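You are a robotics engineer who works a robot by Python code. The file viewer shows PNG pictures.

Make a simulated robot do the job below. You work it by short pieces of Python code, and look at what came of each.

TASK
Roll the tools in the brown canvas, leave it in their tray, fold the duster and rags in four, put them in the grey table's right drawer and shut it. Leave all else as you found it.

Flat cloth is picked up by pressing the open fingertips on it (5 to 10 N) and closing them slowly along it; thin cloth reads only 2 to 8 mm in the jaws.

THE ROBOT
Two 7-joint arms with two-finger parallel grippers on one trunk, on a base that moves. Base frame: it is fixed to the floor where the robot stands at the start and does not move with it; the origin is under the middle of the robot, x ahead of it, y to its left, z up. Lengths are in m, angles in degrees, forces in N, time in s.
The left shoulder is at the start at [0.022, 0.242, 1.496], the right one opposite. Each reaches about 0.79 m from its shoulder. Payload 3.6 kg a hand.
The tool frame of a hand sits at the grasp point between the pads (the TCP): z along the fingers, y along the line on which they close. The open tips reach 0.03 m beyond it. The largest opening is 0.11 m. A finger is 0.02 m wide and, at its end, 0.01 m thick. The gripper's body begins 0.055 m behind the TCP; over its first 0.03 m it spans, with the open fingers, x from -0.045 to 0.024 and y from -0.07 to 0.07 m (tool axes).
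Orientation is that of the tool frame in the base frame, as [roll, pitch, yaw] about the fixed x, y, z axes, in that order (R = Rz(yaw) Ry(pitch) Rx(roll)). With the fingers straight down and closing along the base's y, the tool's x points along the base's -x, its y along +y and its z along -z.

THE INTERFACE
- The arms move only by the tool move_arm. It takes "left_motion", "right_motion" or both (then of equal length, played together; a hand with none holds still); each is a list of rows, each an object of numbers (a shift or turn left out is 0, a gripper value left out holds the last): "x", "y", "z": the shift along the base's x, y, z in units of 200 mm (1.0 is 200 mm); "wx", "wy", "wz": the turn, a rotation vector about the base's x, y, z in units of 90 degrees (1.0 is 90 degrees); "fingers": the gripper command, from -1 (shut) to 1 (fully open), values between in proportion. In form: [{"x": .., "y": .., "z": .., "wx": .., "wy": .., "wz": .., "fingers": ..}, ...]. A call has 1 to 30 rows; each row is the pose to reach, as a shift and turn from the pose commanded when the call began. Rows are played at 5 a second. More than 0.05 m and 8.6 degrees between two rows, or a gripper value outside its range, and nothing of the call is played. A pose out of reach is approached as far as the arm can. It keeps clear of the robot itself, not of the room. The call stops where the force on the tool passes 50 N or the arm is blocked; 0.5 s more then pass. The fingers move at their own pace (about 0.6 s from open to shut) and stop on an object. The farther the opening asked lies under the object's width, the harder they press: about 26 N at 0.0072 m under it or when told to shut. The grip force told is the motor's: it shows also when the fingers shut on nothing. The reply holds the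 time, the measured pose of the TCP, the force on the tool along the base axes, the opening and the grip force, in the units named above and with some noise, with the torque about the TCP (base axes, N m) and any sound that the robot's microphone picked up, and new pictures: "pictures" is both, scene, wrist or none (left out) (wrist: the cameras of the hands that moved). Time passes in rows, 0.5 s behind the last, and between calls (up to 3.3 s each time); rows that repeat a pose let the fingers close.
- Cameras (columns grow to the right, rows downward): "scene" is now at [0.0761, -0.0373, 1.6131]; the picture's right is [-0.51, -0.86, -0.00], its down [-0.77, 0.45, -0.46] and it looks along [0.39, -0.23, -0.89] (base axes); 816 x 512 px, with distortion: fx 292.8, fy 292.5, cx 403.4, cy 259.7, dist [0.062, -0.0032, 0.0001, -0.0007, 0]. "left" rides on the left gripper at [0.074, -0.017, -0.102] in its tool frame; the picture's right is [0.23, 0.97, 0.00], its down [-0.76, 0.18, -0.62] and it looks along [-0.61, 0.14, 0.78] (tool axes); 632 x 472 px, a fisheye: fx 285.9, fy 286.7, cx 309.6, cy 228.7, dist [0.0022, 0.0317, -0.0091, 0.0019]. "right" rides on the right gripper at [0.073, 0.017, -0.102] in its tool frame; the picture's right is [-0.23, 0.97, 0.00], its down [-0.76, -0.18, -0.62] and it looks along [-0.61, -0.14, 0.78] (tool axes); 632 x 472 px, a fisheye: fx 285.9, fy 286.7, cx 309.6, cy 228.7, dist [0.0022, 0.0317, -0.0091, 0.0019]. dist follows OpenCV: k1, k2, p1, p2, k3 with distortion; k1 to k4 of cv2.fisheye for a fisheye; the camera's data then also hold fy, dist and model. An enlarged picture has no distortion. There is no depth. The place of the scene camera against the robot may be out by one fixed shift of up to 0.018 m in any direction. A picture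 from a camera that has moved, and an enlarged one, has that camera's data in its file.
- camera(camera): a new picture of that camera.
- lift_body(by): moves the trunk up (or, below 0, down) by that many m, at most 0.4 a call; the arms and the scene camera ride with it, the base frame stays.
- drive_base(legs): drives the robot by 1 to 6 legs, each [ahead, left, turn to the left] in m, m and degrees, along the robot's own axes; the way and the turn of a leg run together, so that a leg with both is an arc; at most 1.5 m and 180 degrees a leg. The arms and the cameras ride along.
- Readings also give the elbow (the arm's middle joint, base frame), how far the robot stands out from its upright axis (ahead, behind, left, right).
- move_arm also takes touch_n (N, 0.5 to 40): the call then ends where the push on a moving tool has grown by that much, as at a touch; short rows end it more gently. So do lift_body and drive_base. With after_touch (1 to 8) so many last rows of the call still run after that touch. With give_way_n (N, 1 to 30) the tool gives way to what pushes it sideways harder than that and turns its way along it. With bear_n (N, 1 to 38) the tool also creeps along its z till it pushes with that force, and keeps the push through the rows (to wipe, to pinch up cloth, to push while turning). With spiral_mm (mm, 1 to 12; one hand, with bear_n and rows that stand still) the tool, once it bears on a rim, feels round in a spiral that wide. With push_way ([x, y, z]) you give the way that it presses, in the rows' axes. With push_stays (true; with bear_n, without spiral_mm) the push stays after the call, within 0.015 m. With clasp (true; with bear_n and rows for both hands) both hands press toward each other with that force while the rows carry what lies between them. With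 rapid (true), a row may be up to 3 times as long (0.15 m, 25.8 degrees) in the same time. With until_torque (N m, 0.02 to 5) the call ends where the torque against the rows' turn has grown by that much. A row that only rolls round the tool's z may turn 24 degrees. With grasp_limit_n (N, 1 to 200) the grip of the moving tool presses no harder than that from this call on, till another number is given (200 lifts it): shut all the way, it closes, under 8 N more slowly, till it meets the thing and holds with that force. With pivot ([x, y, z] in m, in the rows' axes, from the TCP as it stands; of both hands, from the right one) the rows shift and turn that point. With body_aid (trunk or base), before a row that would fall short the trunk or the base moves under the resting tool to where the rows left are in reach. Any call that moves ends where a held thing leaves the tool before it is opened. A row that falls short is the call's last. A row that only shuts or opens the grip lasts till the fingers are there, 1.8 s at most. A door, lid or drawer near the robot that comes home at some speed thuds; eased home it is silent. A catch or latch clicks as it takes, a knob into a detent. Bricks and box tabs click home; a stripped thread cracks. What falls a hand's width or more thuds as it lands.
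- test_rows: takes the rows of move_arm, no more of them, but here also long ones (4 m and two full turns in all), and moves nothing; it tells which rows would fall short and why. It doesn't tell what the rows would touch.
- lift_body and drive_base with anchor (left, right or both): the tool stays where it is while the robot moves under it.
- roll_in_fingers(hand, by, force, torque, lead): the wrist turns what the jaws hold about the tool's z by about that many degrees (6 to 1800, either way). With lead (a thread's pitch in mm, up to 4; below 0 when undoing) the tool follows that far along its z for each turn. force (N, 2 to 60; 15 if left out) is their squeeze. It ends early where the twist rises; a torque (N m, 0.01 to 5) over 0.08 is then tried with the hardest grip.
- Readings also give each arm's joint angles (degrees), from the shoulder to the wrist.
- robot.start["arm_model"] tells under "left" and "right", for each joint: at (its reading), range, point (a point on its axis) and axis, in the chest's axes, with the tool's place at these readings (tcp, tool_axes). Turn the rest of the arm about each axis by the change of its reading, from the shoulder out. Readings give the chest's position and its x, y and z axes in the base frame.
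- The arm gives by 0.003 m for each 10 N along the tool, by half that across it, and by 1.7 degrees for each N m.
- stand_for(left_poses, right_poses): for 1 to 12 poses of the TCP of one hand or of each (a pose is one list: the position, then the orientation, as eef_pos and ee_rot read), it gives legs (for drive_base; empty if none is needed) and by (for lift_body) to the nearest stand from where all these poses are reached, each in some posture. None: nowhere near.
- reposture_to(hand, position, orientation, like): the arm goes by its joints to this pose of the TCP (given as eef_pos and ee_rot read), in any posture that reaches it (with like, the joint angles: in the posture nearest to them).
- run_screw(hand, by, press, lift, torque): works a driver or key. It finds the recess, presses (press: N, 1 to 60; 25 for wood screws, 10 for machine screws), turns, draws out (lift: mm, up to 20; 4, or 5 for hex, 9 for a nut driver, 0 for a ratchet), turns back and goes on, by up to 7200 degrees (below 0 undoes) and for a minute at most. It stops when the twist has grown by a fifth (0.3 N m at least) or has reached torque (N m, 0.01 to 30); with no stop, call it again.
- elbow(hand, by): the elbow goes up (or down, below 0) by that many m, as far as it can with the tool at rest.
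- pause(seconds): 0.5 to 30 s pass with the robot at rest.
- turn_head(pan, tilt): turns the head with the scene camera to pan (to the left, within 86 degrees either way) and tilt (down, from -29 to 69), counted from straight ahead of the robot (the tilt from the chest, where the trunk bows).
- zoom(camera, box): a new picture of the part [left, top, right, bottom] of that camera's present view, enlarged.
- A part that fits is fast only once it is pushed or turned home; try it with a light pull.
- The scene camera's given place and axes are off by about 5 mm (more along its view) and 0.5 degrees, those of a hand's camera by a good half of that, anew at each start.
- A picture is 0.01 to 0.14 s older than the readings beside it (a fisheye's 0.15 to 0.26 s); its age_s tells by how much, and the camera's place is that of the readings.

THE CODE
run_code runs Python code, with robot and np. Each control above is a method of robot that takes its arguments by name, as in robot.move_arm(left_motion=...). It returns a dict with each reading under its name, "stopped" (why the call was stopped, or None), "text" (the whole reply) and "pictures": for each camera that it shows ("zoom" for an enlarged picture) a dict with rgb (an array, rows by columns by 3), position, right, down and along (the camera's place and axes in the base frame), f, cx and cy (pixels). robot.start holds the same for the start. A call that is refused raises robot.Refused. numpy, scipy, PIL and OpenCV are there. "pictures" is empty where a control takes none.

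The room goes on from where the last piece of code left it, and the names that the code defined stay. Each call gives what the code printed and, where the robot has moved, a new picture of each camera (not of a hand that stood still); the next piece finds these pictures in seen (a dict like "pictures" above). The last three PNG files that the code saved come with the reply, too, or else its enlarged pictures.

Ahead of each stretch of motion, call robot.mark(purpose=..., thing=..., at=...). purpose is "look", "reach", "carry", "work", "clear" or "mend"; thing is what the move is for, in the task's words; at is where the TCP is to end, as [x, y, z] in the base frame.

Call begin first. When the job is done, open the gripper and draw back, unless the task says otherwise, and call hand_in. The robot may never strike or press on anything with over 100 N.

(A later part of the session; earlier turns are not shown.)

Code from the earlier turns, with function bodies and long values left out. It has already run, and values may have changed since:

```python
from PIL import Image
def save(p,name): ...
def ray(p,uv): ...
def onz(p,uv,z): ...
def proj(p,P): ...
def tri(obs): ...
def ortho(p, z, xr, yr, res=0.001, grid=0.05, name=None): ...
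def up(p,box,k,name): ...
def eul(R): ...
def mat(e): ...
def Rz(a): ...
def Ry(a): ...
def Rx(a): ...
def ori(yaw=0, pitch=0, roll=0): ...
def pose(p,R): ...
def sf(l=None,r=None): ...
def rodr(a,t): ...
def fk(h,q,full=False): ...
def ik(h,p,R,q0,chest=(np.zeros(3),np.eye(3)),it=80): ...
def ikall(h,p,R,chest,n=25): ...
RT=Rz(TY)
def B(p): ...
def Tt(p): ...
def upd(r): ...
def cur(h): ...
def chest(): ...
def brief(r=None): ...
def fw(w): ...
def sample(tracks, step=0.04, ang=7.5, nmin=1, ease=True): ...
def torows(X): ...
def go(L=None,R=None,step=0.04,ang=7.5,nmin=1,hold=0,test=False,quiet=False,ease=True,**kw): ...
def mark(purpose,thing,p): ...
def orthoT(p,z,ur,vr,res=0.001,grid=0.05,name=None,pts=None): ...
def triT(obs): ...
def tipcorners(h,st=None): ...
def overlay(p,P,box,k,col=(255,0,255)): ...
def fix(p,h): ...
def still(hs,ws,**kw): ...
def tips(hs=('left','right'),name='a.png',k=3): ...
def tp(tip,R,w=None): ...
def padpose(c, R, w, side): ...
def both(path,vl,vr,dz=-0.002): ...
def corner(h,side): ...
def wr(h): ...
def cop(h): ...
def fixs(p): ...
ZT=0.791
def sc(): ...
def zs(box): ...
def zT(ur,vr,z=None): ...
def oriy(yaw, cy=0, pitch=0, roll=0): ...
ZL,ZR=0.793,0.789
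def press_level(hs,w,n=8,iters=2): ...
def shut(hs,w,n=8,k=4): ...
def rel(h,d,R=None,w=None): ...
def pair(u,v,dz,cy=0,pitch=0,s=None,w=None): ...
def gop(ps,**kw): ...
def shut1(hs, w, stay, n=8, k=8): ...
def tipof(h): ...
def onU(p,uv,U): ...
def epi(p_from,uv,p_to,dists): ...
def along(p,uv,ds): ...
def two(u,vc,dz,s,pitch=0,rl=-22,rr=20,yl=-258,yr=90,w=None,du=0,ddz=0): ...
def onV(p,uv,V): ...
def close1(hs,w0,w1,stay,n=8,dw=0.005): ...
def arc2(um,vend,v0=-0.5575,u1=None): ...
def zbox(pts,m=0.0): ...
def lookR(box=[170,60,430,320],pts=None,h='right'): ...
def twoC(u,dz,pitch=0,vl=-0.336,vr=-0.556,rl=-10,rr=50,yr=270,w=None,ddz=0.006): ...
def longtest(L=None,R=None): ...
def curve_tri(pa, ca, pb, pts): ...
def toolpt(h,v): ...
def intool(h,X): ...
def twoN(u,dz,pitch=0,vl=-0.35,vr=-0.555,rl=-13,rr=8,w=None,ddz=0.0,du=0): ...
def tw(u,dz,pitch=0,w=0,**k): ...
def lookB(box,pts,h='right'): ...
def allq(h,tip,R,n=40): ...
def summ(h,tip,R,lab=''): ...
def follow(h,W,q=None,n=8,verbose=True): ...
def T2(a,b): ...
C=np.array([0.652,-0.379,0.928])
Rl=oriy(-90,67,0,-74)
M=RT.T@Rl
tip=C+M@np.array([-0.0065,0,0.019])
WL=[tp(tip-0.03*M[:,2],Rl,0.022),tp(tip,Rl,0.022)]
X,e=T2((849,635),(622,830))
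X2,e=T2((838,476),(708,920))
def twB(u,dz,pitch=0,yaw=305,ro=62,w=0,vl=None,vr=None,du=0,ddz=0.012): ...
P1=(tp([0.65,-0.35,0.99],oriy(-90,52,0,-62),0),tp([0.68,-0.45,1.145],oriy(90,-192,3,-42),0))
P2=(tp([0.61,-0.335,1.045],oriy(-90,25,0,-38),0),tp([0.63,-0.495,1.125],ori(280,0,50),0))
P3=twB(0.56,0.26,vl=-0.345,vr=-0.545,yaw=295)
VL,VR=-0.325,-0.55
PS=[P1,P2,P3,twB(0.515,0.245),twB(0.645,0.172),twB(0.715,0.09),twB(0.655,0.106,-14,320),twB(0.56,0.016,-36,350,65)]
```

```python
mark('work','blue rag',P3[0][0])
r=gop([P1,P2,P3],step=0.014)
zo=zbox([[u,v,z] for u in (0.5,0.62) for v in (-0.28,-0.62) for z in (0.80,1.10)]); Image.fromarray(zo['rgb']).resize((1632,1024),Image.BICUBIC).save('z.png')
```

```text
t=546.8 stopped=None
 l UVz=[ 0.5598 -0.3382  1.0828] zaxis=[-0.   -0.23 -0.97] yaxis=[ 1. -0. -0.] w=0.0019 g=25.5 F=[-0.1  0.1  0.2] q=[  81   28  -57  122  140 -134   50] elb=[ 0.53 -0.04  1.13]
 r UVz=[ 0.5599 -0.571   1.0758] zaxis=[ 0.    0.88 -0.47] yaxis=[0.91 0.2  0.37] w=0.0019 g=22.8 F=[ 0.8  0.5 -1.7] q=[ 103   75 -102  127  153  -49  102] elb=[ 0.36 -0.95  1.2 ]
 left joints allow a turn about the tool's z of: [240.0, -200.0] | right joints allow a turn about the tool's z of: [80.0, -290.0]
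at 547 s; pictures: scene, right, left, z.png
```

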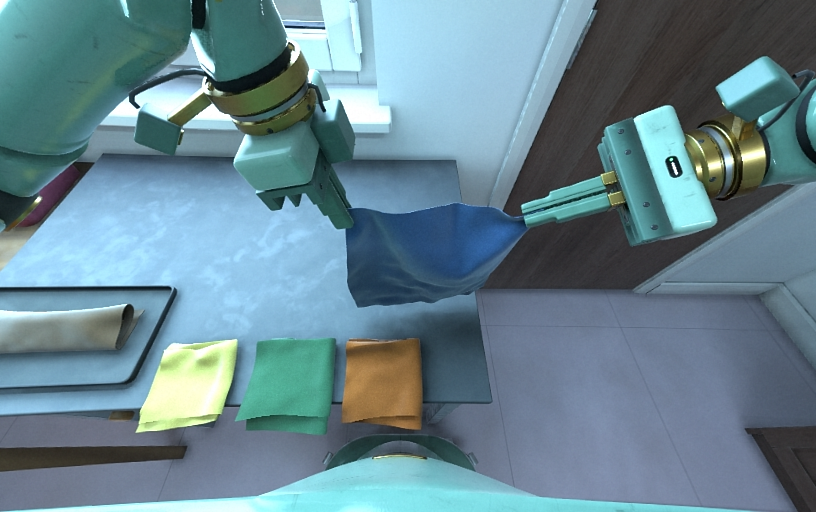

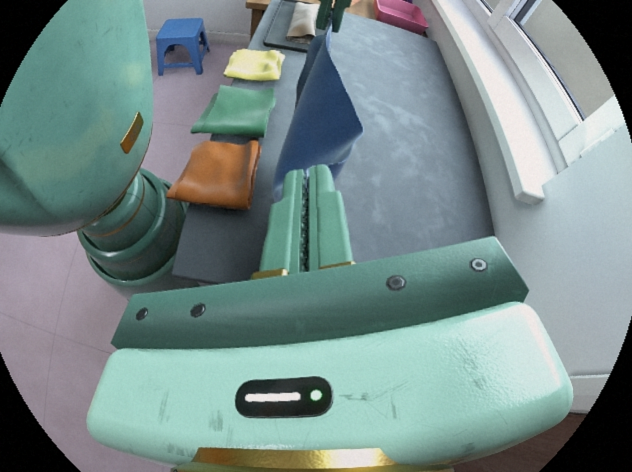

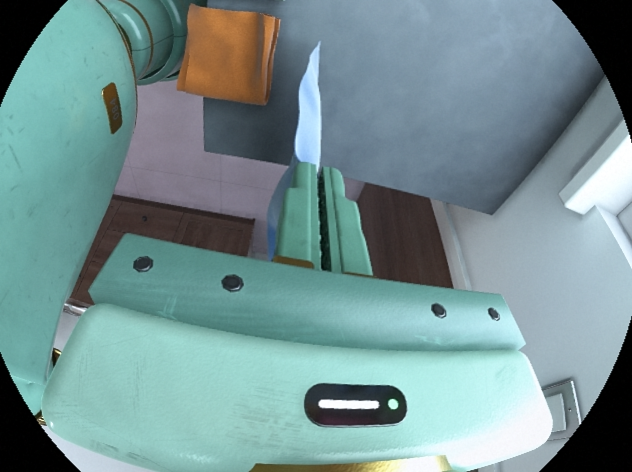

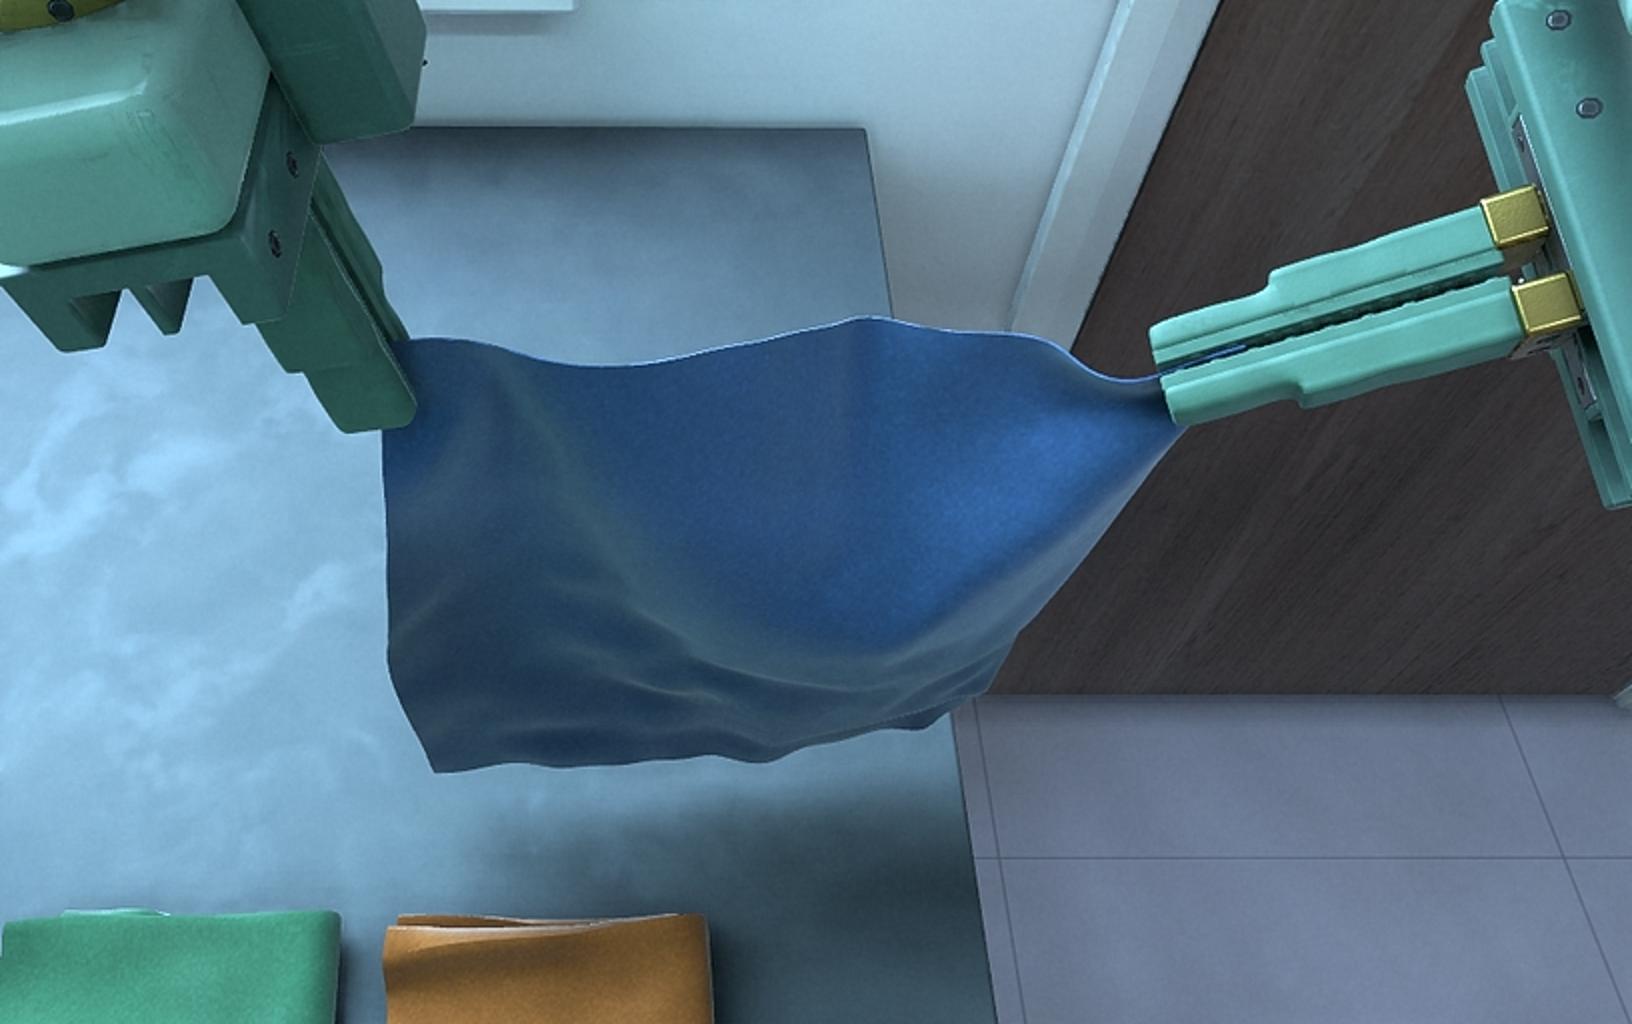

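```python
mark('work','blue rag',cur('right')[0]+[0,-0.02,0])
r=go(R=[rel('right',[0,-0.035,0],w=0)],step=0.004,touch_n=1.2,ease=False)
print(tipof('left'),tipof('right'))
zo=zbox([[u,v,z] for u in (0.5,0.62) for v in (-0.28,-0.62) for z in (0.80,1.10)]); Image.fromarray(zo['rgb']).resize((1632,1024),Image.BICUBIC).save('z.png')
```

```text
t=549.4 stopped=stopped in row 9 (right hand): the force on the tool changed by as much as was asked; the commanded pose now lies on the row's line, as far along as the tool got
 l UVz=[ 0.56   -0.3387  1.0827] zaxis=[-0.   -0.23 -0.97] yaxis=[ 1. -0. -0.] w=0.0019 g=26.2 F=[-0.1 -0.8 -0.1] q=[  81   28  -57  122  140 -134   50] elb=[ 0.53 -0.04  1.13]
 r UVz=[ 0.5598 -0.6018  1.0753] zaxis=[ 0.    0.88 -0.47] yaxis=[0.91 0.19 0.37] w=0.0019 g=22.9 F=[ 0.5  1.2 -1.5] q=[ 101   80 -100  125  159  -56   99] elb=[ 0.34 -0.95  1.2 ]
 right joints allow a turn about the tool's z of: [80.0, -280.0] | stopped in row 9 (right hand): the force on the tool changed by as much as was asked; the commanded pose now lies on the row's line, as far along as the tool got
[ 0.56   -0.3455  1.0535] [ 0.5599 -0.5753  1.0613]
at 550 s; pictures: scene, right, z.png
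```

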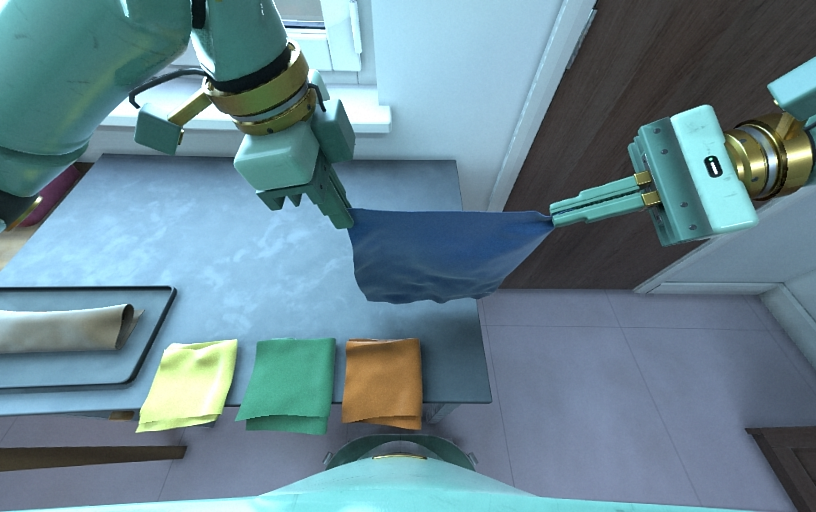

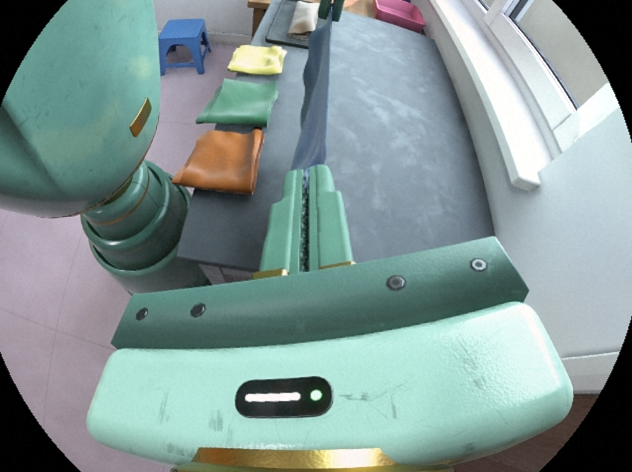

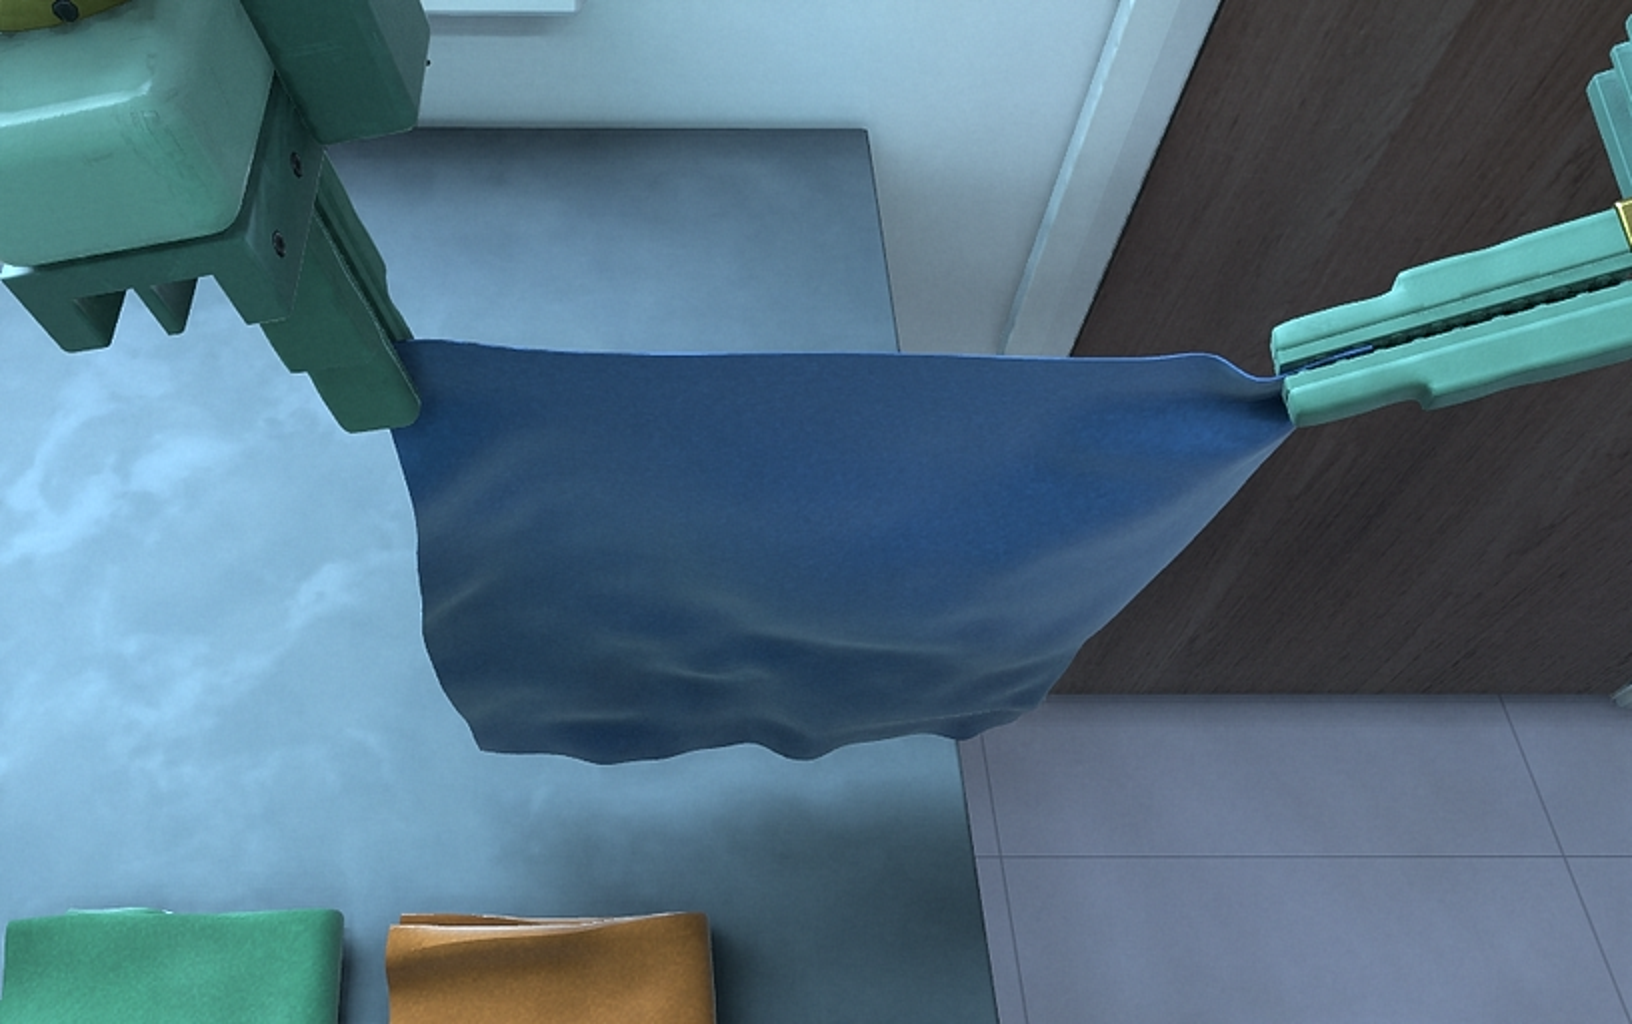

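```python
print(np.round(onU(zo,np.array([(481,750),(600,764),(750,744),(810,760),(965,740),(1020,718),(1048,693),(1085,640),(420,630),(415,520),(800,352),(400,340)])/2,0.56),3))
VL,VR=-0.331,-0.558
L1=[twB(0.53,0.25,0,305,76),twB(0.515,0.245,0,310,76)]
L2=[twB(u,dz,0,y,76) for u,dz,y in ((0.545,0.229,310),(0.59,0.208,305),(0.645,0.172,300),(0.69,0.125,300),(0.715,0.09,300))]
L3=[twB(u,dz,p,y,76) for u,dz,p,y in ((0.695,0.102,-5,305),(0.655,0.106,-14,315),(0.612,0.088,-24,330),(0.58,0.055,-32,342),(0.56,0.016,-36,352))]
PS=L1+L2+L3
longtest(L=[a for a,b in PS],R=[b for a,b in PS])
```

```text
[[ 0.56  -0.348  0.831]
 [ 0.56  -0.397  0.817]
 [ 0.56  -0.458  0.838]
 [ 0.56  -0.484  0.821]
 [ 0.56  -0.544  0.842]
 [ 0.56  -0.561  0.862]
 [ 0.56  -0.566  0.884]
 [ 0.56  -0.568  0.926]
 [ 0.56  -0.338  0.933]
 [ 0.56  -0.346  1.   ]
 [ 0.56  -0.453  1.075]
 [ 0.56  -0.354  1.08 ]]
every row is in reach
at 550 s; pictures: scene
```

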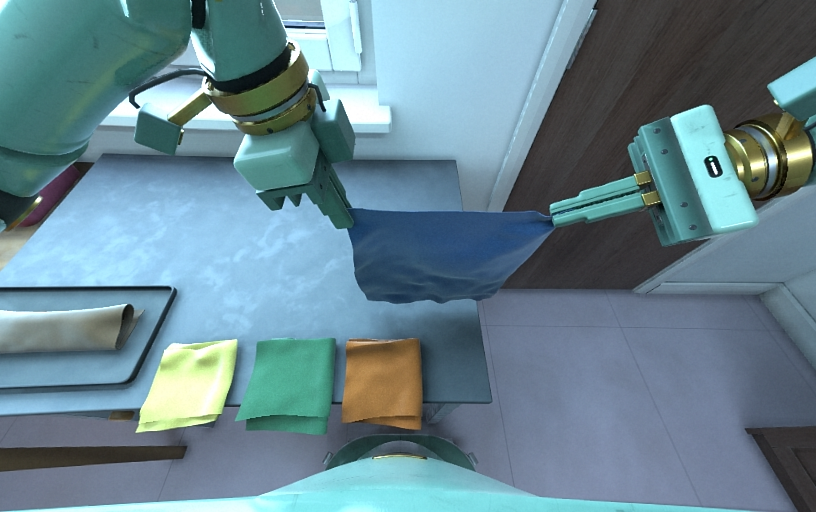

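```python
VL,VR=-0.339,-0.566
L1=[twB(0.524,0.240,0,305,76)]
L2=[twB(u,dz,0,y,76) for u,dz,y in ((0.548,0.222,308),(0.59,0.201,305),(0.643,0.166,300),(0.686,0.121,300),(0.711,0.087,300))]
mark('work','blue rag',L2[-1][0][0])
r=gop(L1,step=0.007,quiet=True)
r=gop(L2,step=0.014)
zo=zT((0.49,0.76),(-0.29,-0.63)); Image.fromarray(zo['rgb']).resize((1632,1024),Image.BICUBIC).save('z.png')
orthoT(zo,ZT,(0.49,0.76),(-0.63,-0.29),res=0.0004,name='o.png');
```

```text
t=556.2 stopped=None
 l UVz=[ 0.7104 -0.3319  0.9091] zaxis=[ 0.   -0.23 -0.97] yaxis=[1. 0. 0.] w=0.0019 g=25.5 F=[-0.2  0.3  0.1] q=[  54   11  -39   84   97 -133    3] elb=[ 0.49 -0.12  1.  ]
 r UVz=[ 0.7104 -0.5955  0.8952] zaxis=[-0.    0.97 -0.25] yaxis=[0.86 0.13 0.49] w=0.0019 g=22.6 F=[ 0.5  0.6 -1.8] q=[ 43  34 -36  64 150 -93  84] elb=[ 0.43 -0.81  0.99]
 left joints allow a turn about the tool's z of: [170.0, -170.0] | right joints allow a turn about the tool's z of: [90.0, -300.0]
at 556 s; pictures: scene, right, left, z.png, o.png
```

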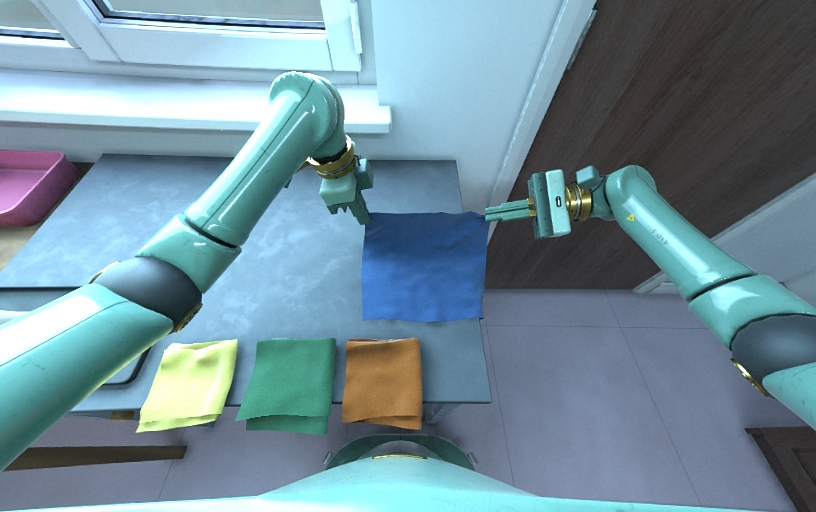

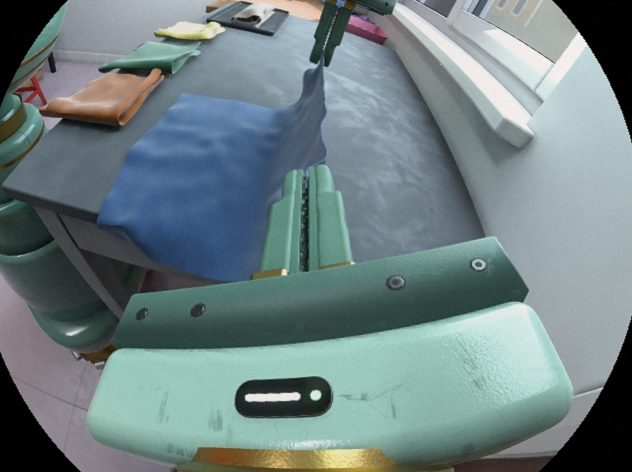

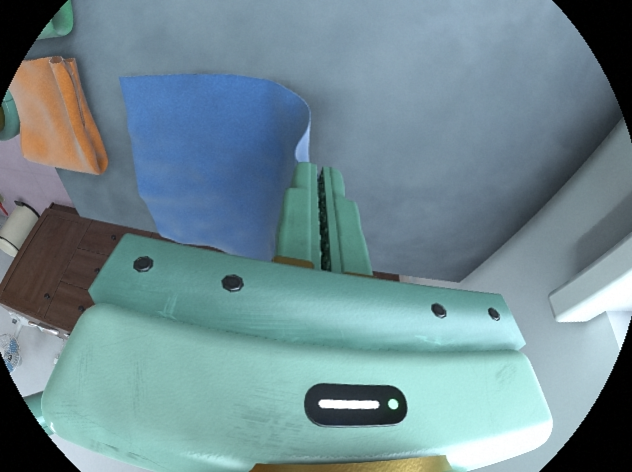

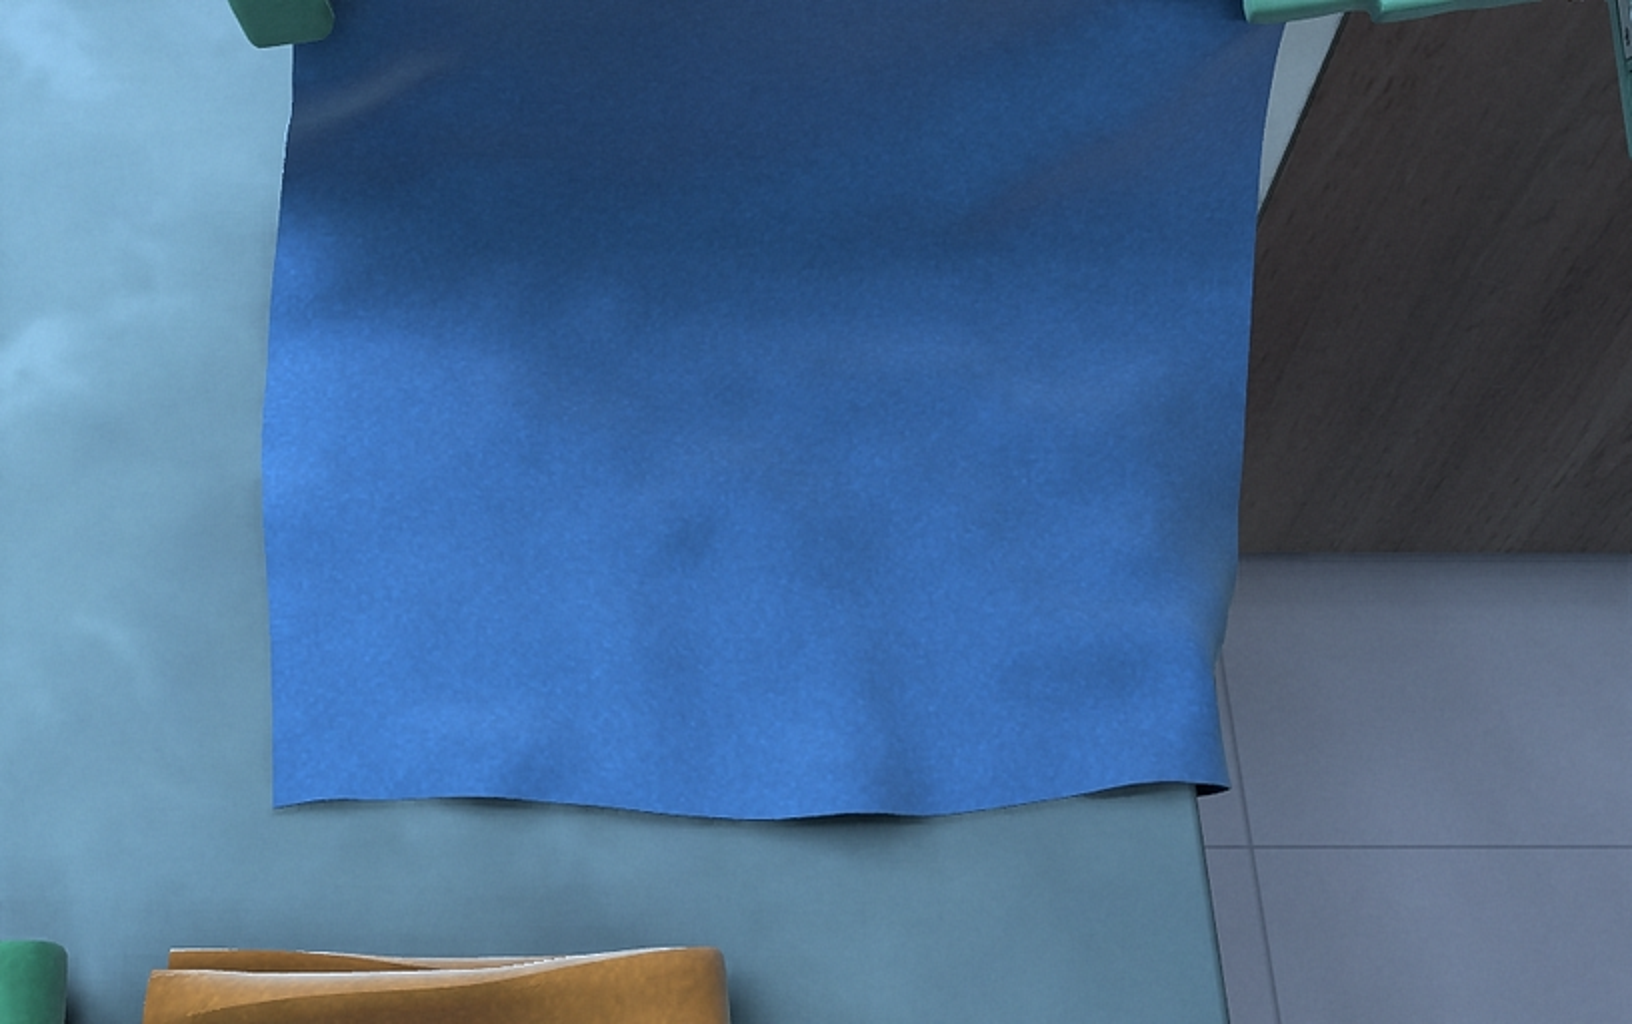

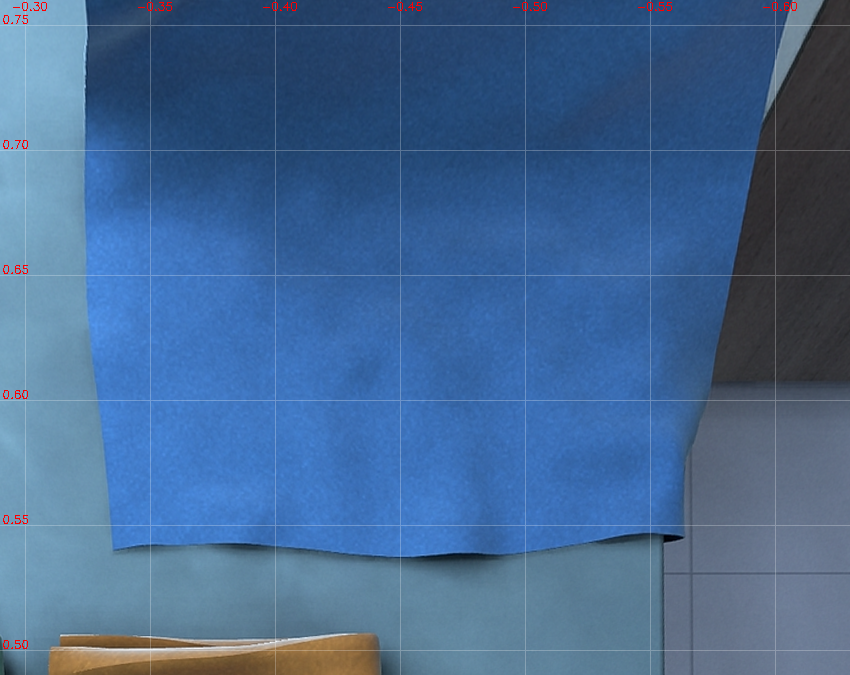

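```python
L3=[twB(u,dz,p,y,76,du=du,ddz=dd) for u,dz,p,y,du,dd in ((0.693,0.099,-5,305,0,0.012),(0.654,0.104,-14,315,-0.003,0.011),(0.611,0.087,-24,330,-0.007,0.009),(0.579,0.054,-32,342,-0.01,0.006),(0.559,0.016,-36,352,-0.012,0.004))]
gop(L3,test=True,step=0.014)
mark('work','blue rag',L3[-1][0][0])
r=gop(L3,step=0.014)
zo=zT((0.49,0.72),(-0.29,-0.63)); Image.fromarray(zo['rgb']).resize((1632,1024),Image.BICUBIC).save('z.png')
orthoT(zo,ZT,(0.49,0.72),(-0.63,-0.29),res=0.0004,name='o.png'); tips()
```

```text
17 rows: every row is in reach
t=560.0 stopped=None
 l UVz=[ 0.5419 -0.3329  0.8329] zaxis=[ 0.57 -0.22 -0.79] yaxis=[ 0.81 -0.    0.59] w=0.0019 g=26.1 F=[-0.2 -0.   0.2] q=[ 19  30 -59 130  28 -97   2] elb=[ 0.32 -0.03  0.92]
 r UVz=[ 0.5467 -0.5948  0.8161] zaxis=[-0.    0.97 -0.24] yaxis=[0.14 0.24 0.96] w=0.0019 g=22.6 F=[ 0.6  0.4 -2. ] q=[  6  36 -16  91 139 -88  27] elb=[ 0.27 -0.83  0.94]
 left joints allow a turn about the tool's z of: [250.0, -110.0] | right joints allow a turn about the tool's z of: [170.0, -240.0]
at 560 s; pictures: scene, right, left, z.png, o.png, a.png
```

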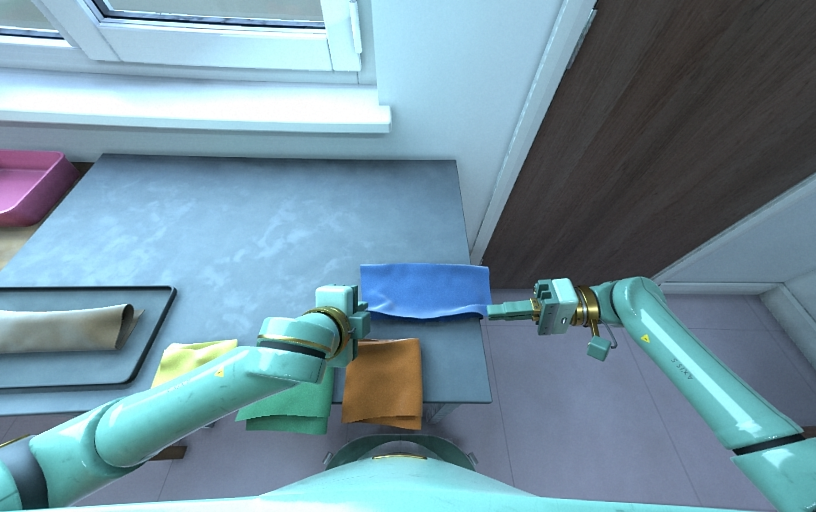

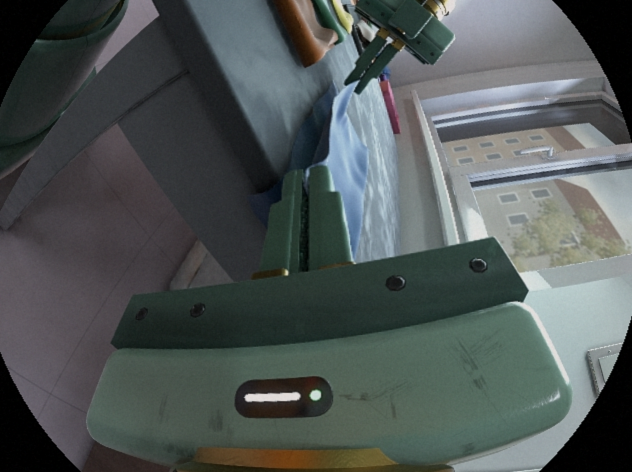

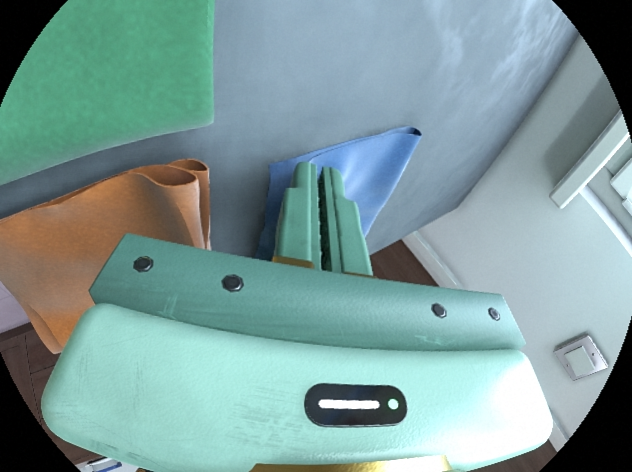

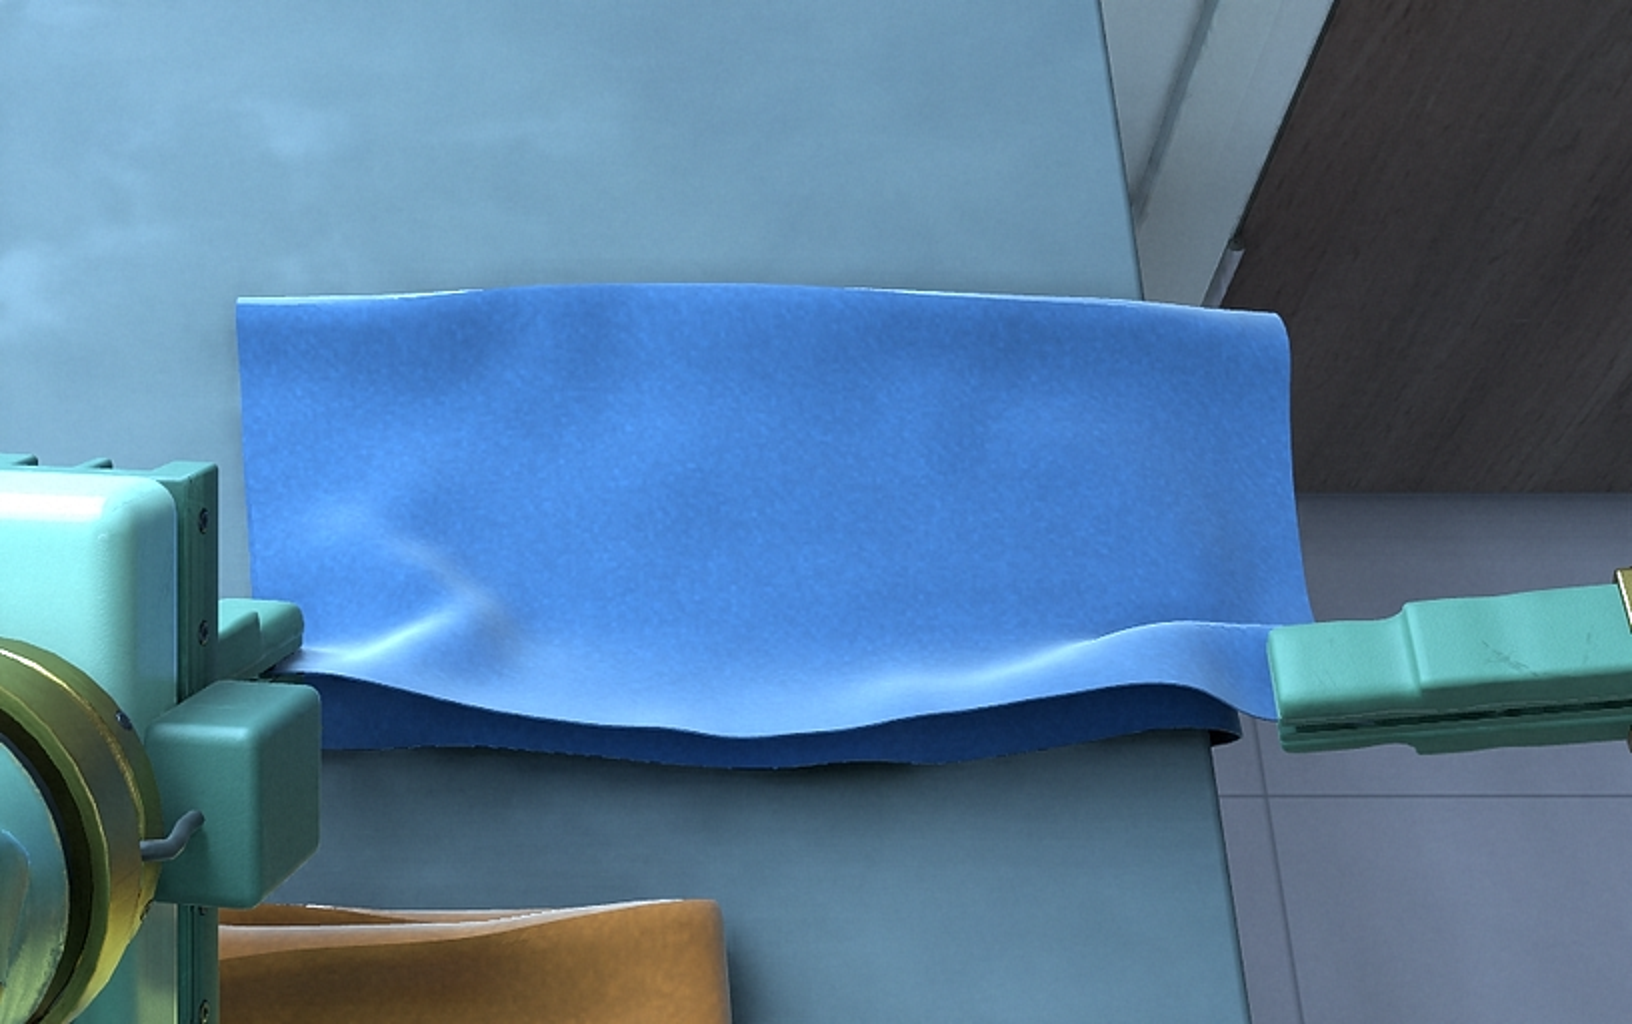

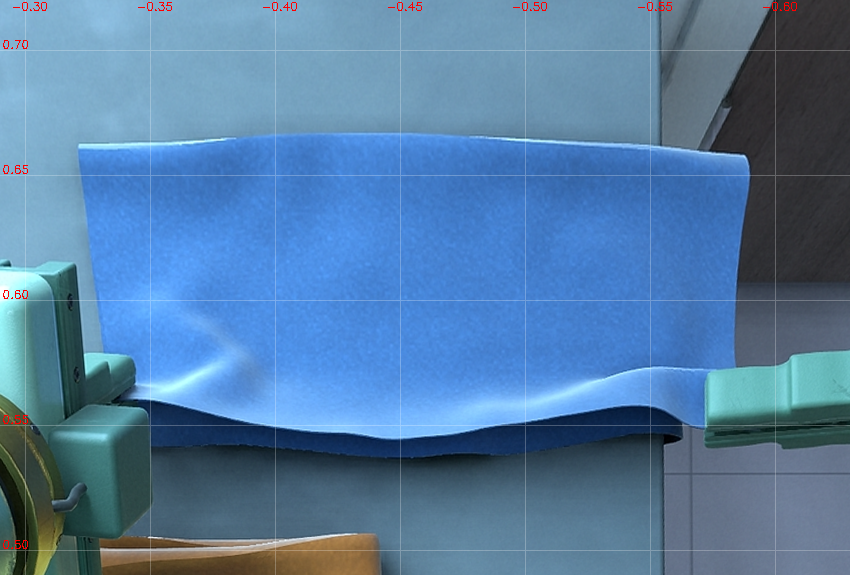

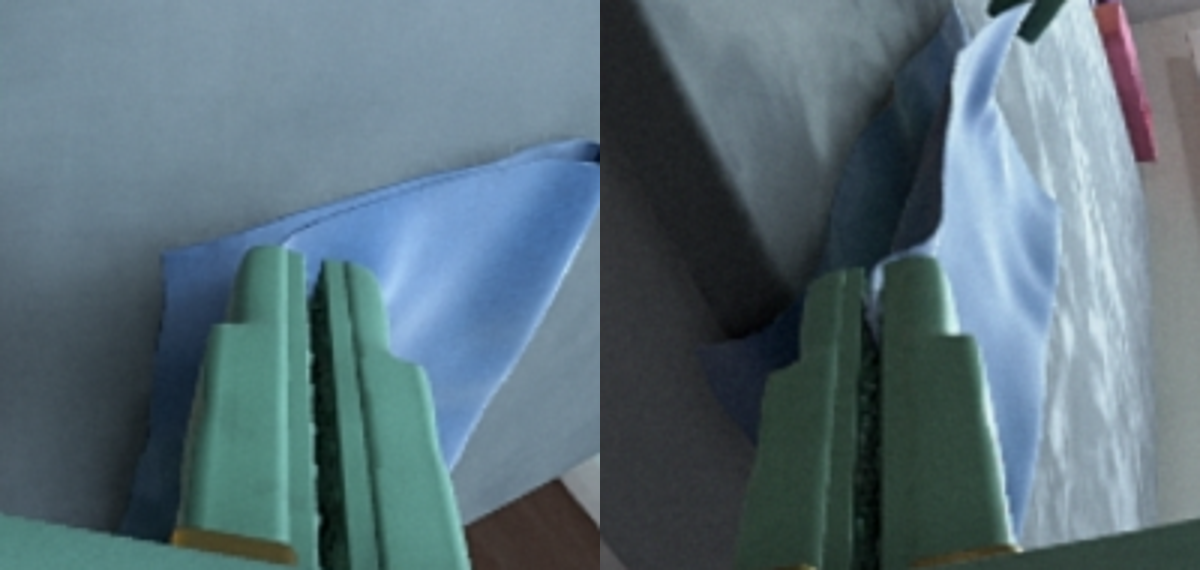

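```python
tl,tr=tipof('left'),tipof('right'); Rl=cur('left')[1]; Rr=cur('right')[1]; um=0.602
PS=[(tp(tl,Rl,0.008),tp(tr,Rr,0.008)),
    (tp(tl+[0,0.006,0],Rl,0.017),tp(tr+[0,-0.006,0],Rr,0.015)),
    (tp(tl+[0,0.028,0.002],Rl,0.017),tp(tr+[0,-0.03,0.002],Rr,0.015))]
PS2=[(tp(tl+[0,0.075,0.04],ori(-90,-28,-10),0.017),tp([0.56,-0.614,0.806],ori(356,0,78),0.025)),
     (tp([0.54,-0.085,0.895],ori(-90,-10,0),0.03),tp([um,-0.61,0.790],ori(0,0,80),0.038))]
gop(PS+PS2,test=True,step=0.025)
mark('clear','blue rag',PS[-1][1][0])
r=gop(PS,nmin=5,ease=False,quiet=True)
mark('reach','blue rag',PS2[-1][1][0])
r=gop(PS2,step=0.03)
zo=zT((0.49,0.72),(-0.29,-0.63)); Image.fromarray(zo['rgb']).resize((1632,1024),Image.BICUBIC).save('z.png')
orthoT(zo,ZT,(0.49,0.72),(-0.63,-0.29),res=0.0004,name='o.png')
z=robot.zoom(camera='right',box=[200,50,430,280])['pictures']['zoom']; zr=fix(z,'right'); Image.fromarray((np.clip((z['rgb']/255.)**0.7,0,1)*255).astype(np.uint8)).resize((1264,1264),Image.BICUBIC).save('zr.png')
```

```text
13 rows: every row is in reach
t=564.2 stopped=None
 l UVz=[ 0.5358 -0.0843  0.9239] zaxis=[ 0.17 -0.   -0.98] yaxis=[ 0.98 -0.    0.17] w=0.0285 g=0.1 F=[-0.2 -0.1  0.3] q=[  24   73  -29  137   96 -105   -4] elb=[0.3  0.13 1.1 ]
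 r UVz=[ 0.6023 -0.639   0.7953] zaxis=[-0.    0.98 -0.17] yaxis=[-0.    0.17  0.98] w=0.0385 g=0.0 F=[ 0.6  0.4 -1.9] q=[  20   32  -16   65  149 -106   16] elb=[ 0.34 -0.81  0.94]
 left joints allow a turn about the tool's z of: [170.0, -170.0] | right joints allow a turn about the tool's z of: [170.0, -230.0]
at 564 s; pictures: scene, right, left, z.png, o.png, zr.png
```

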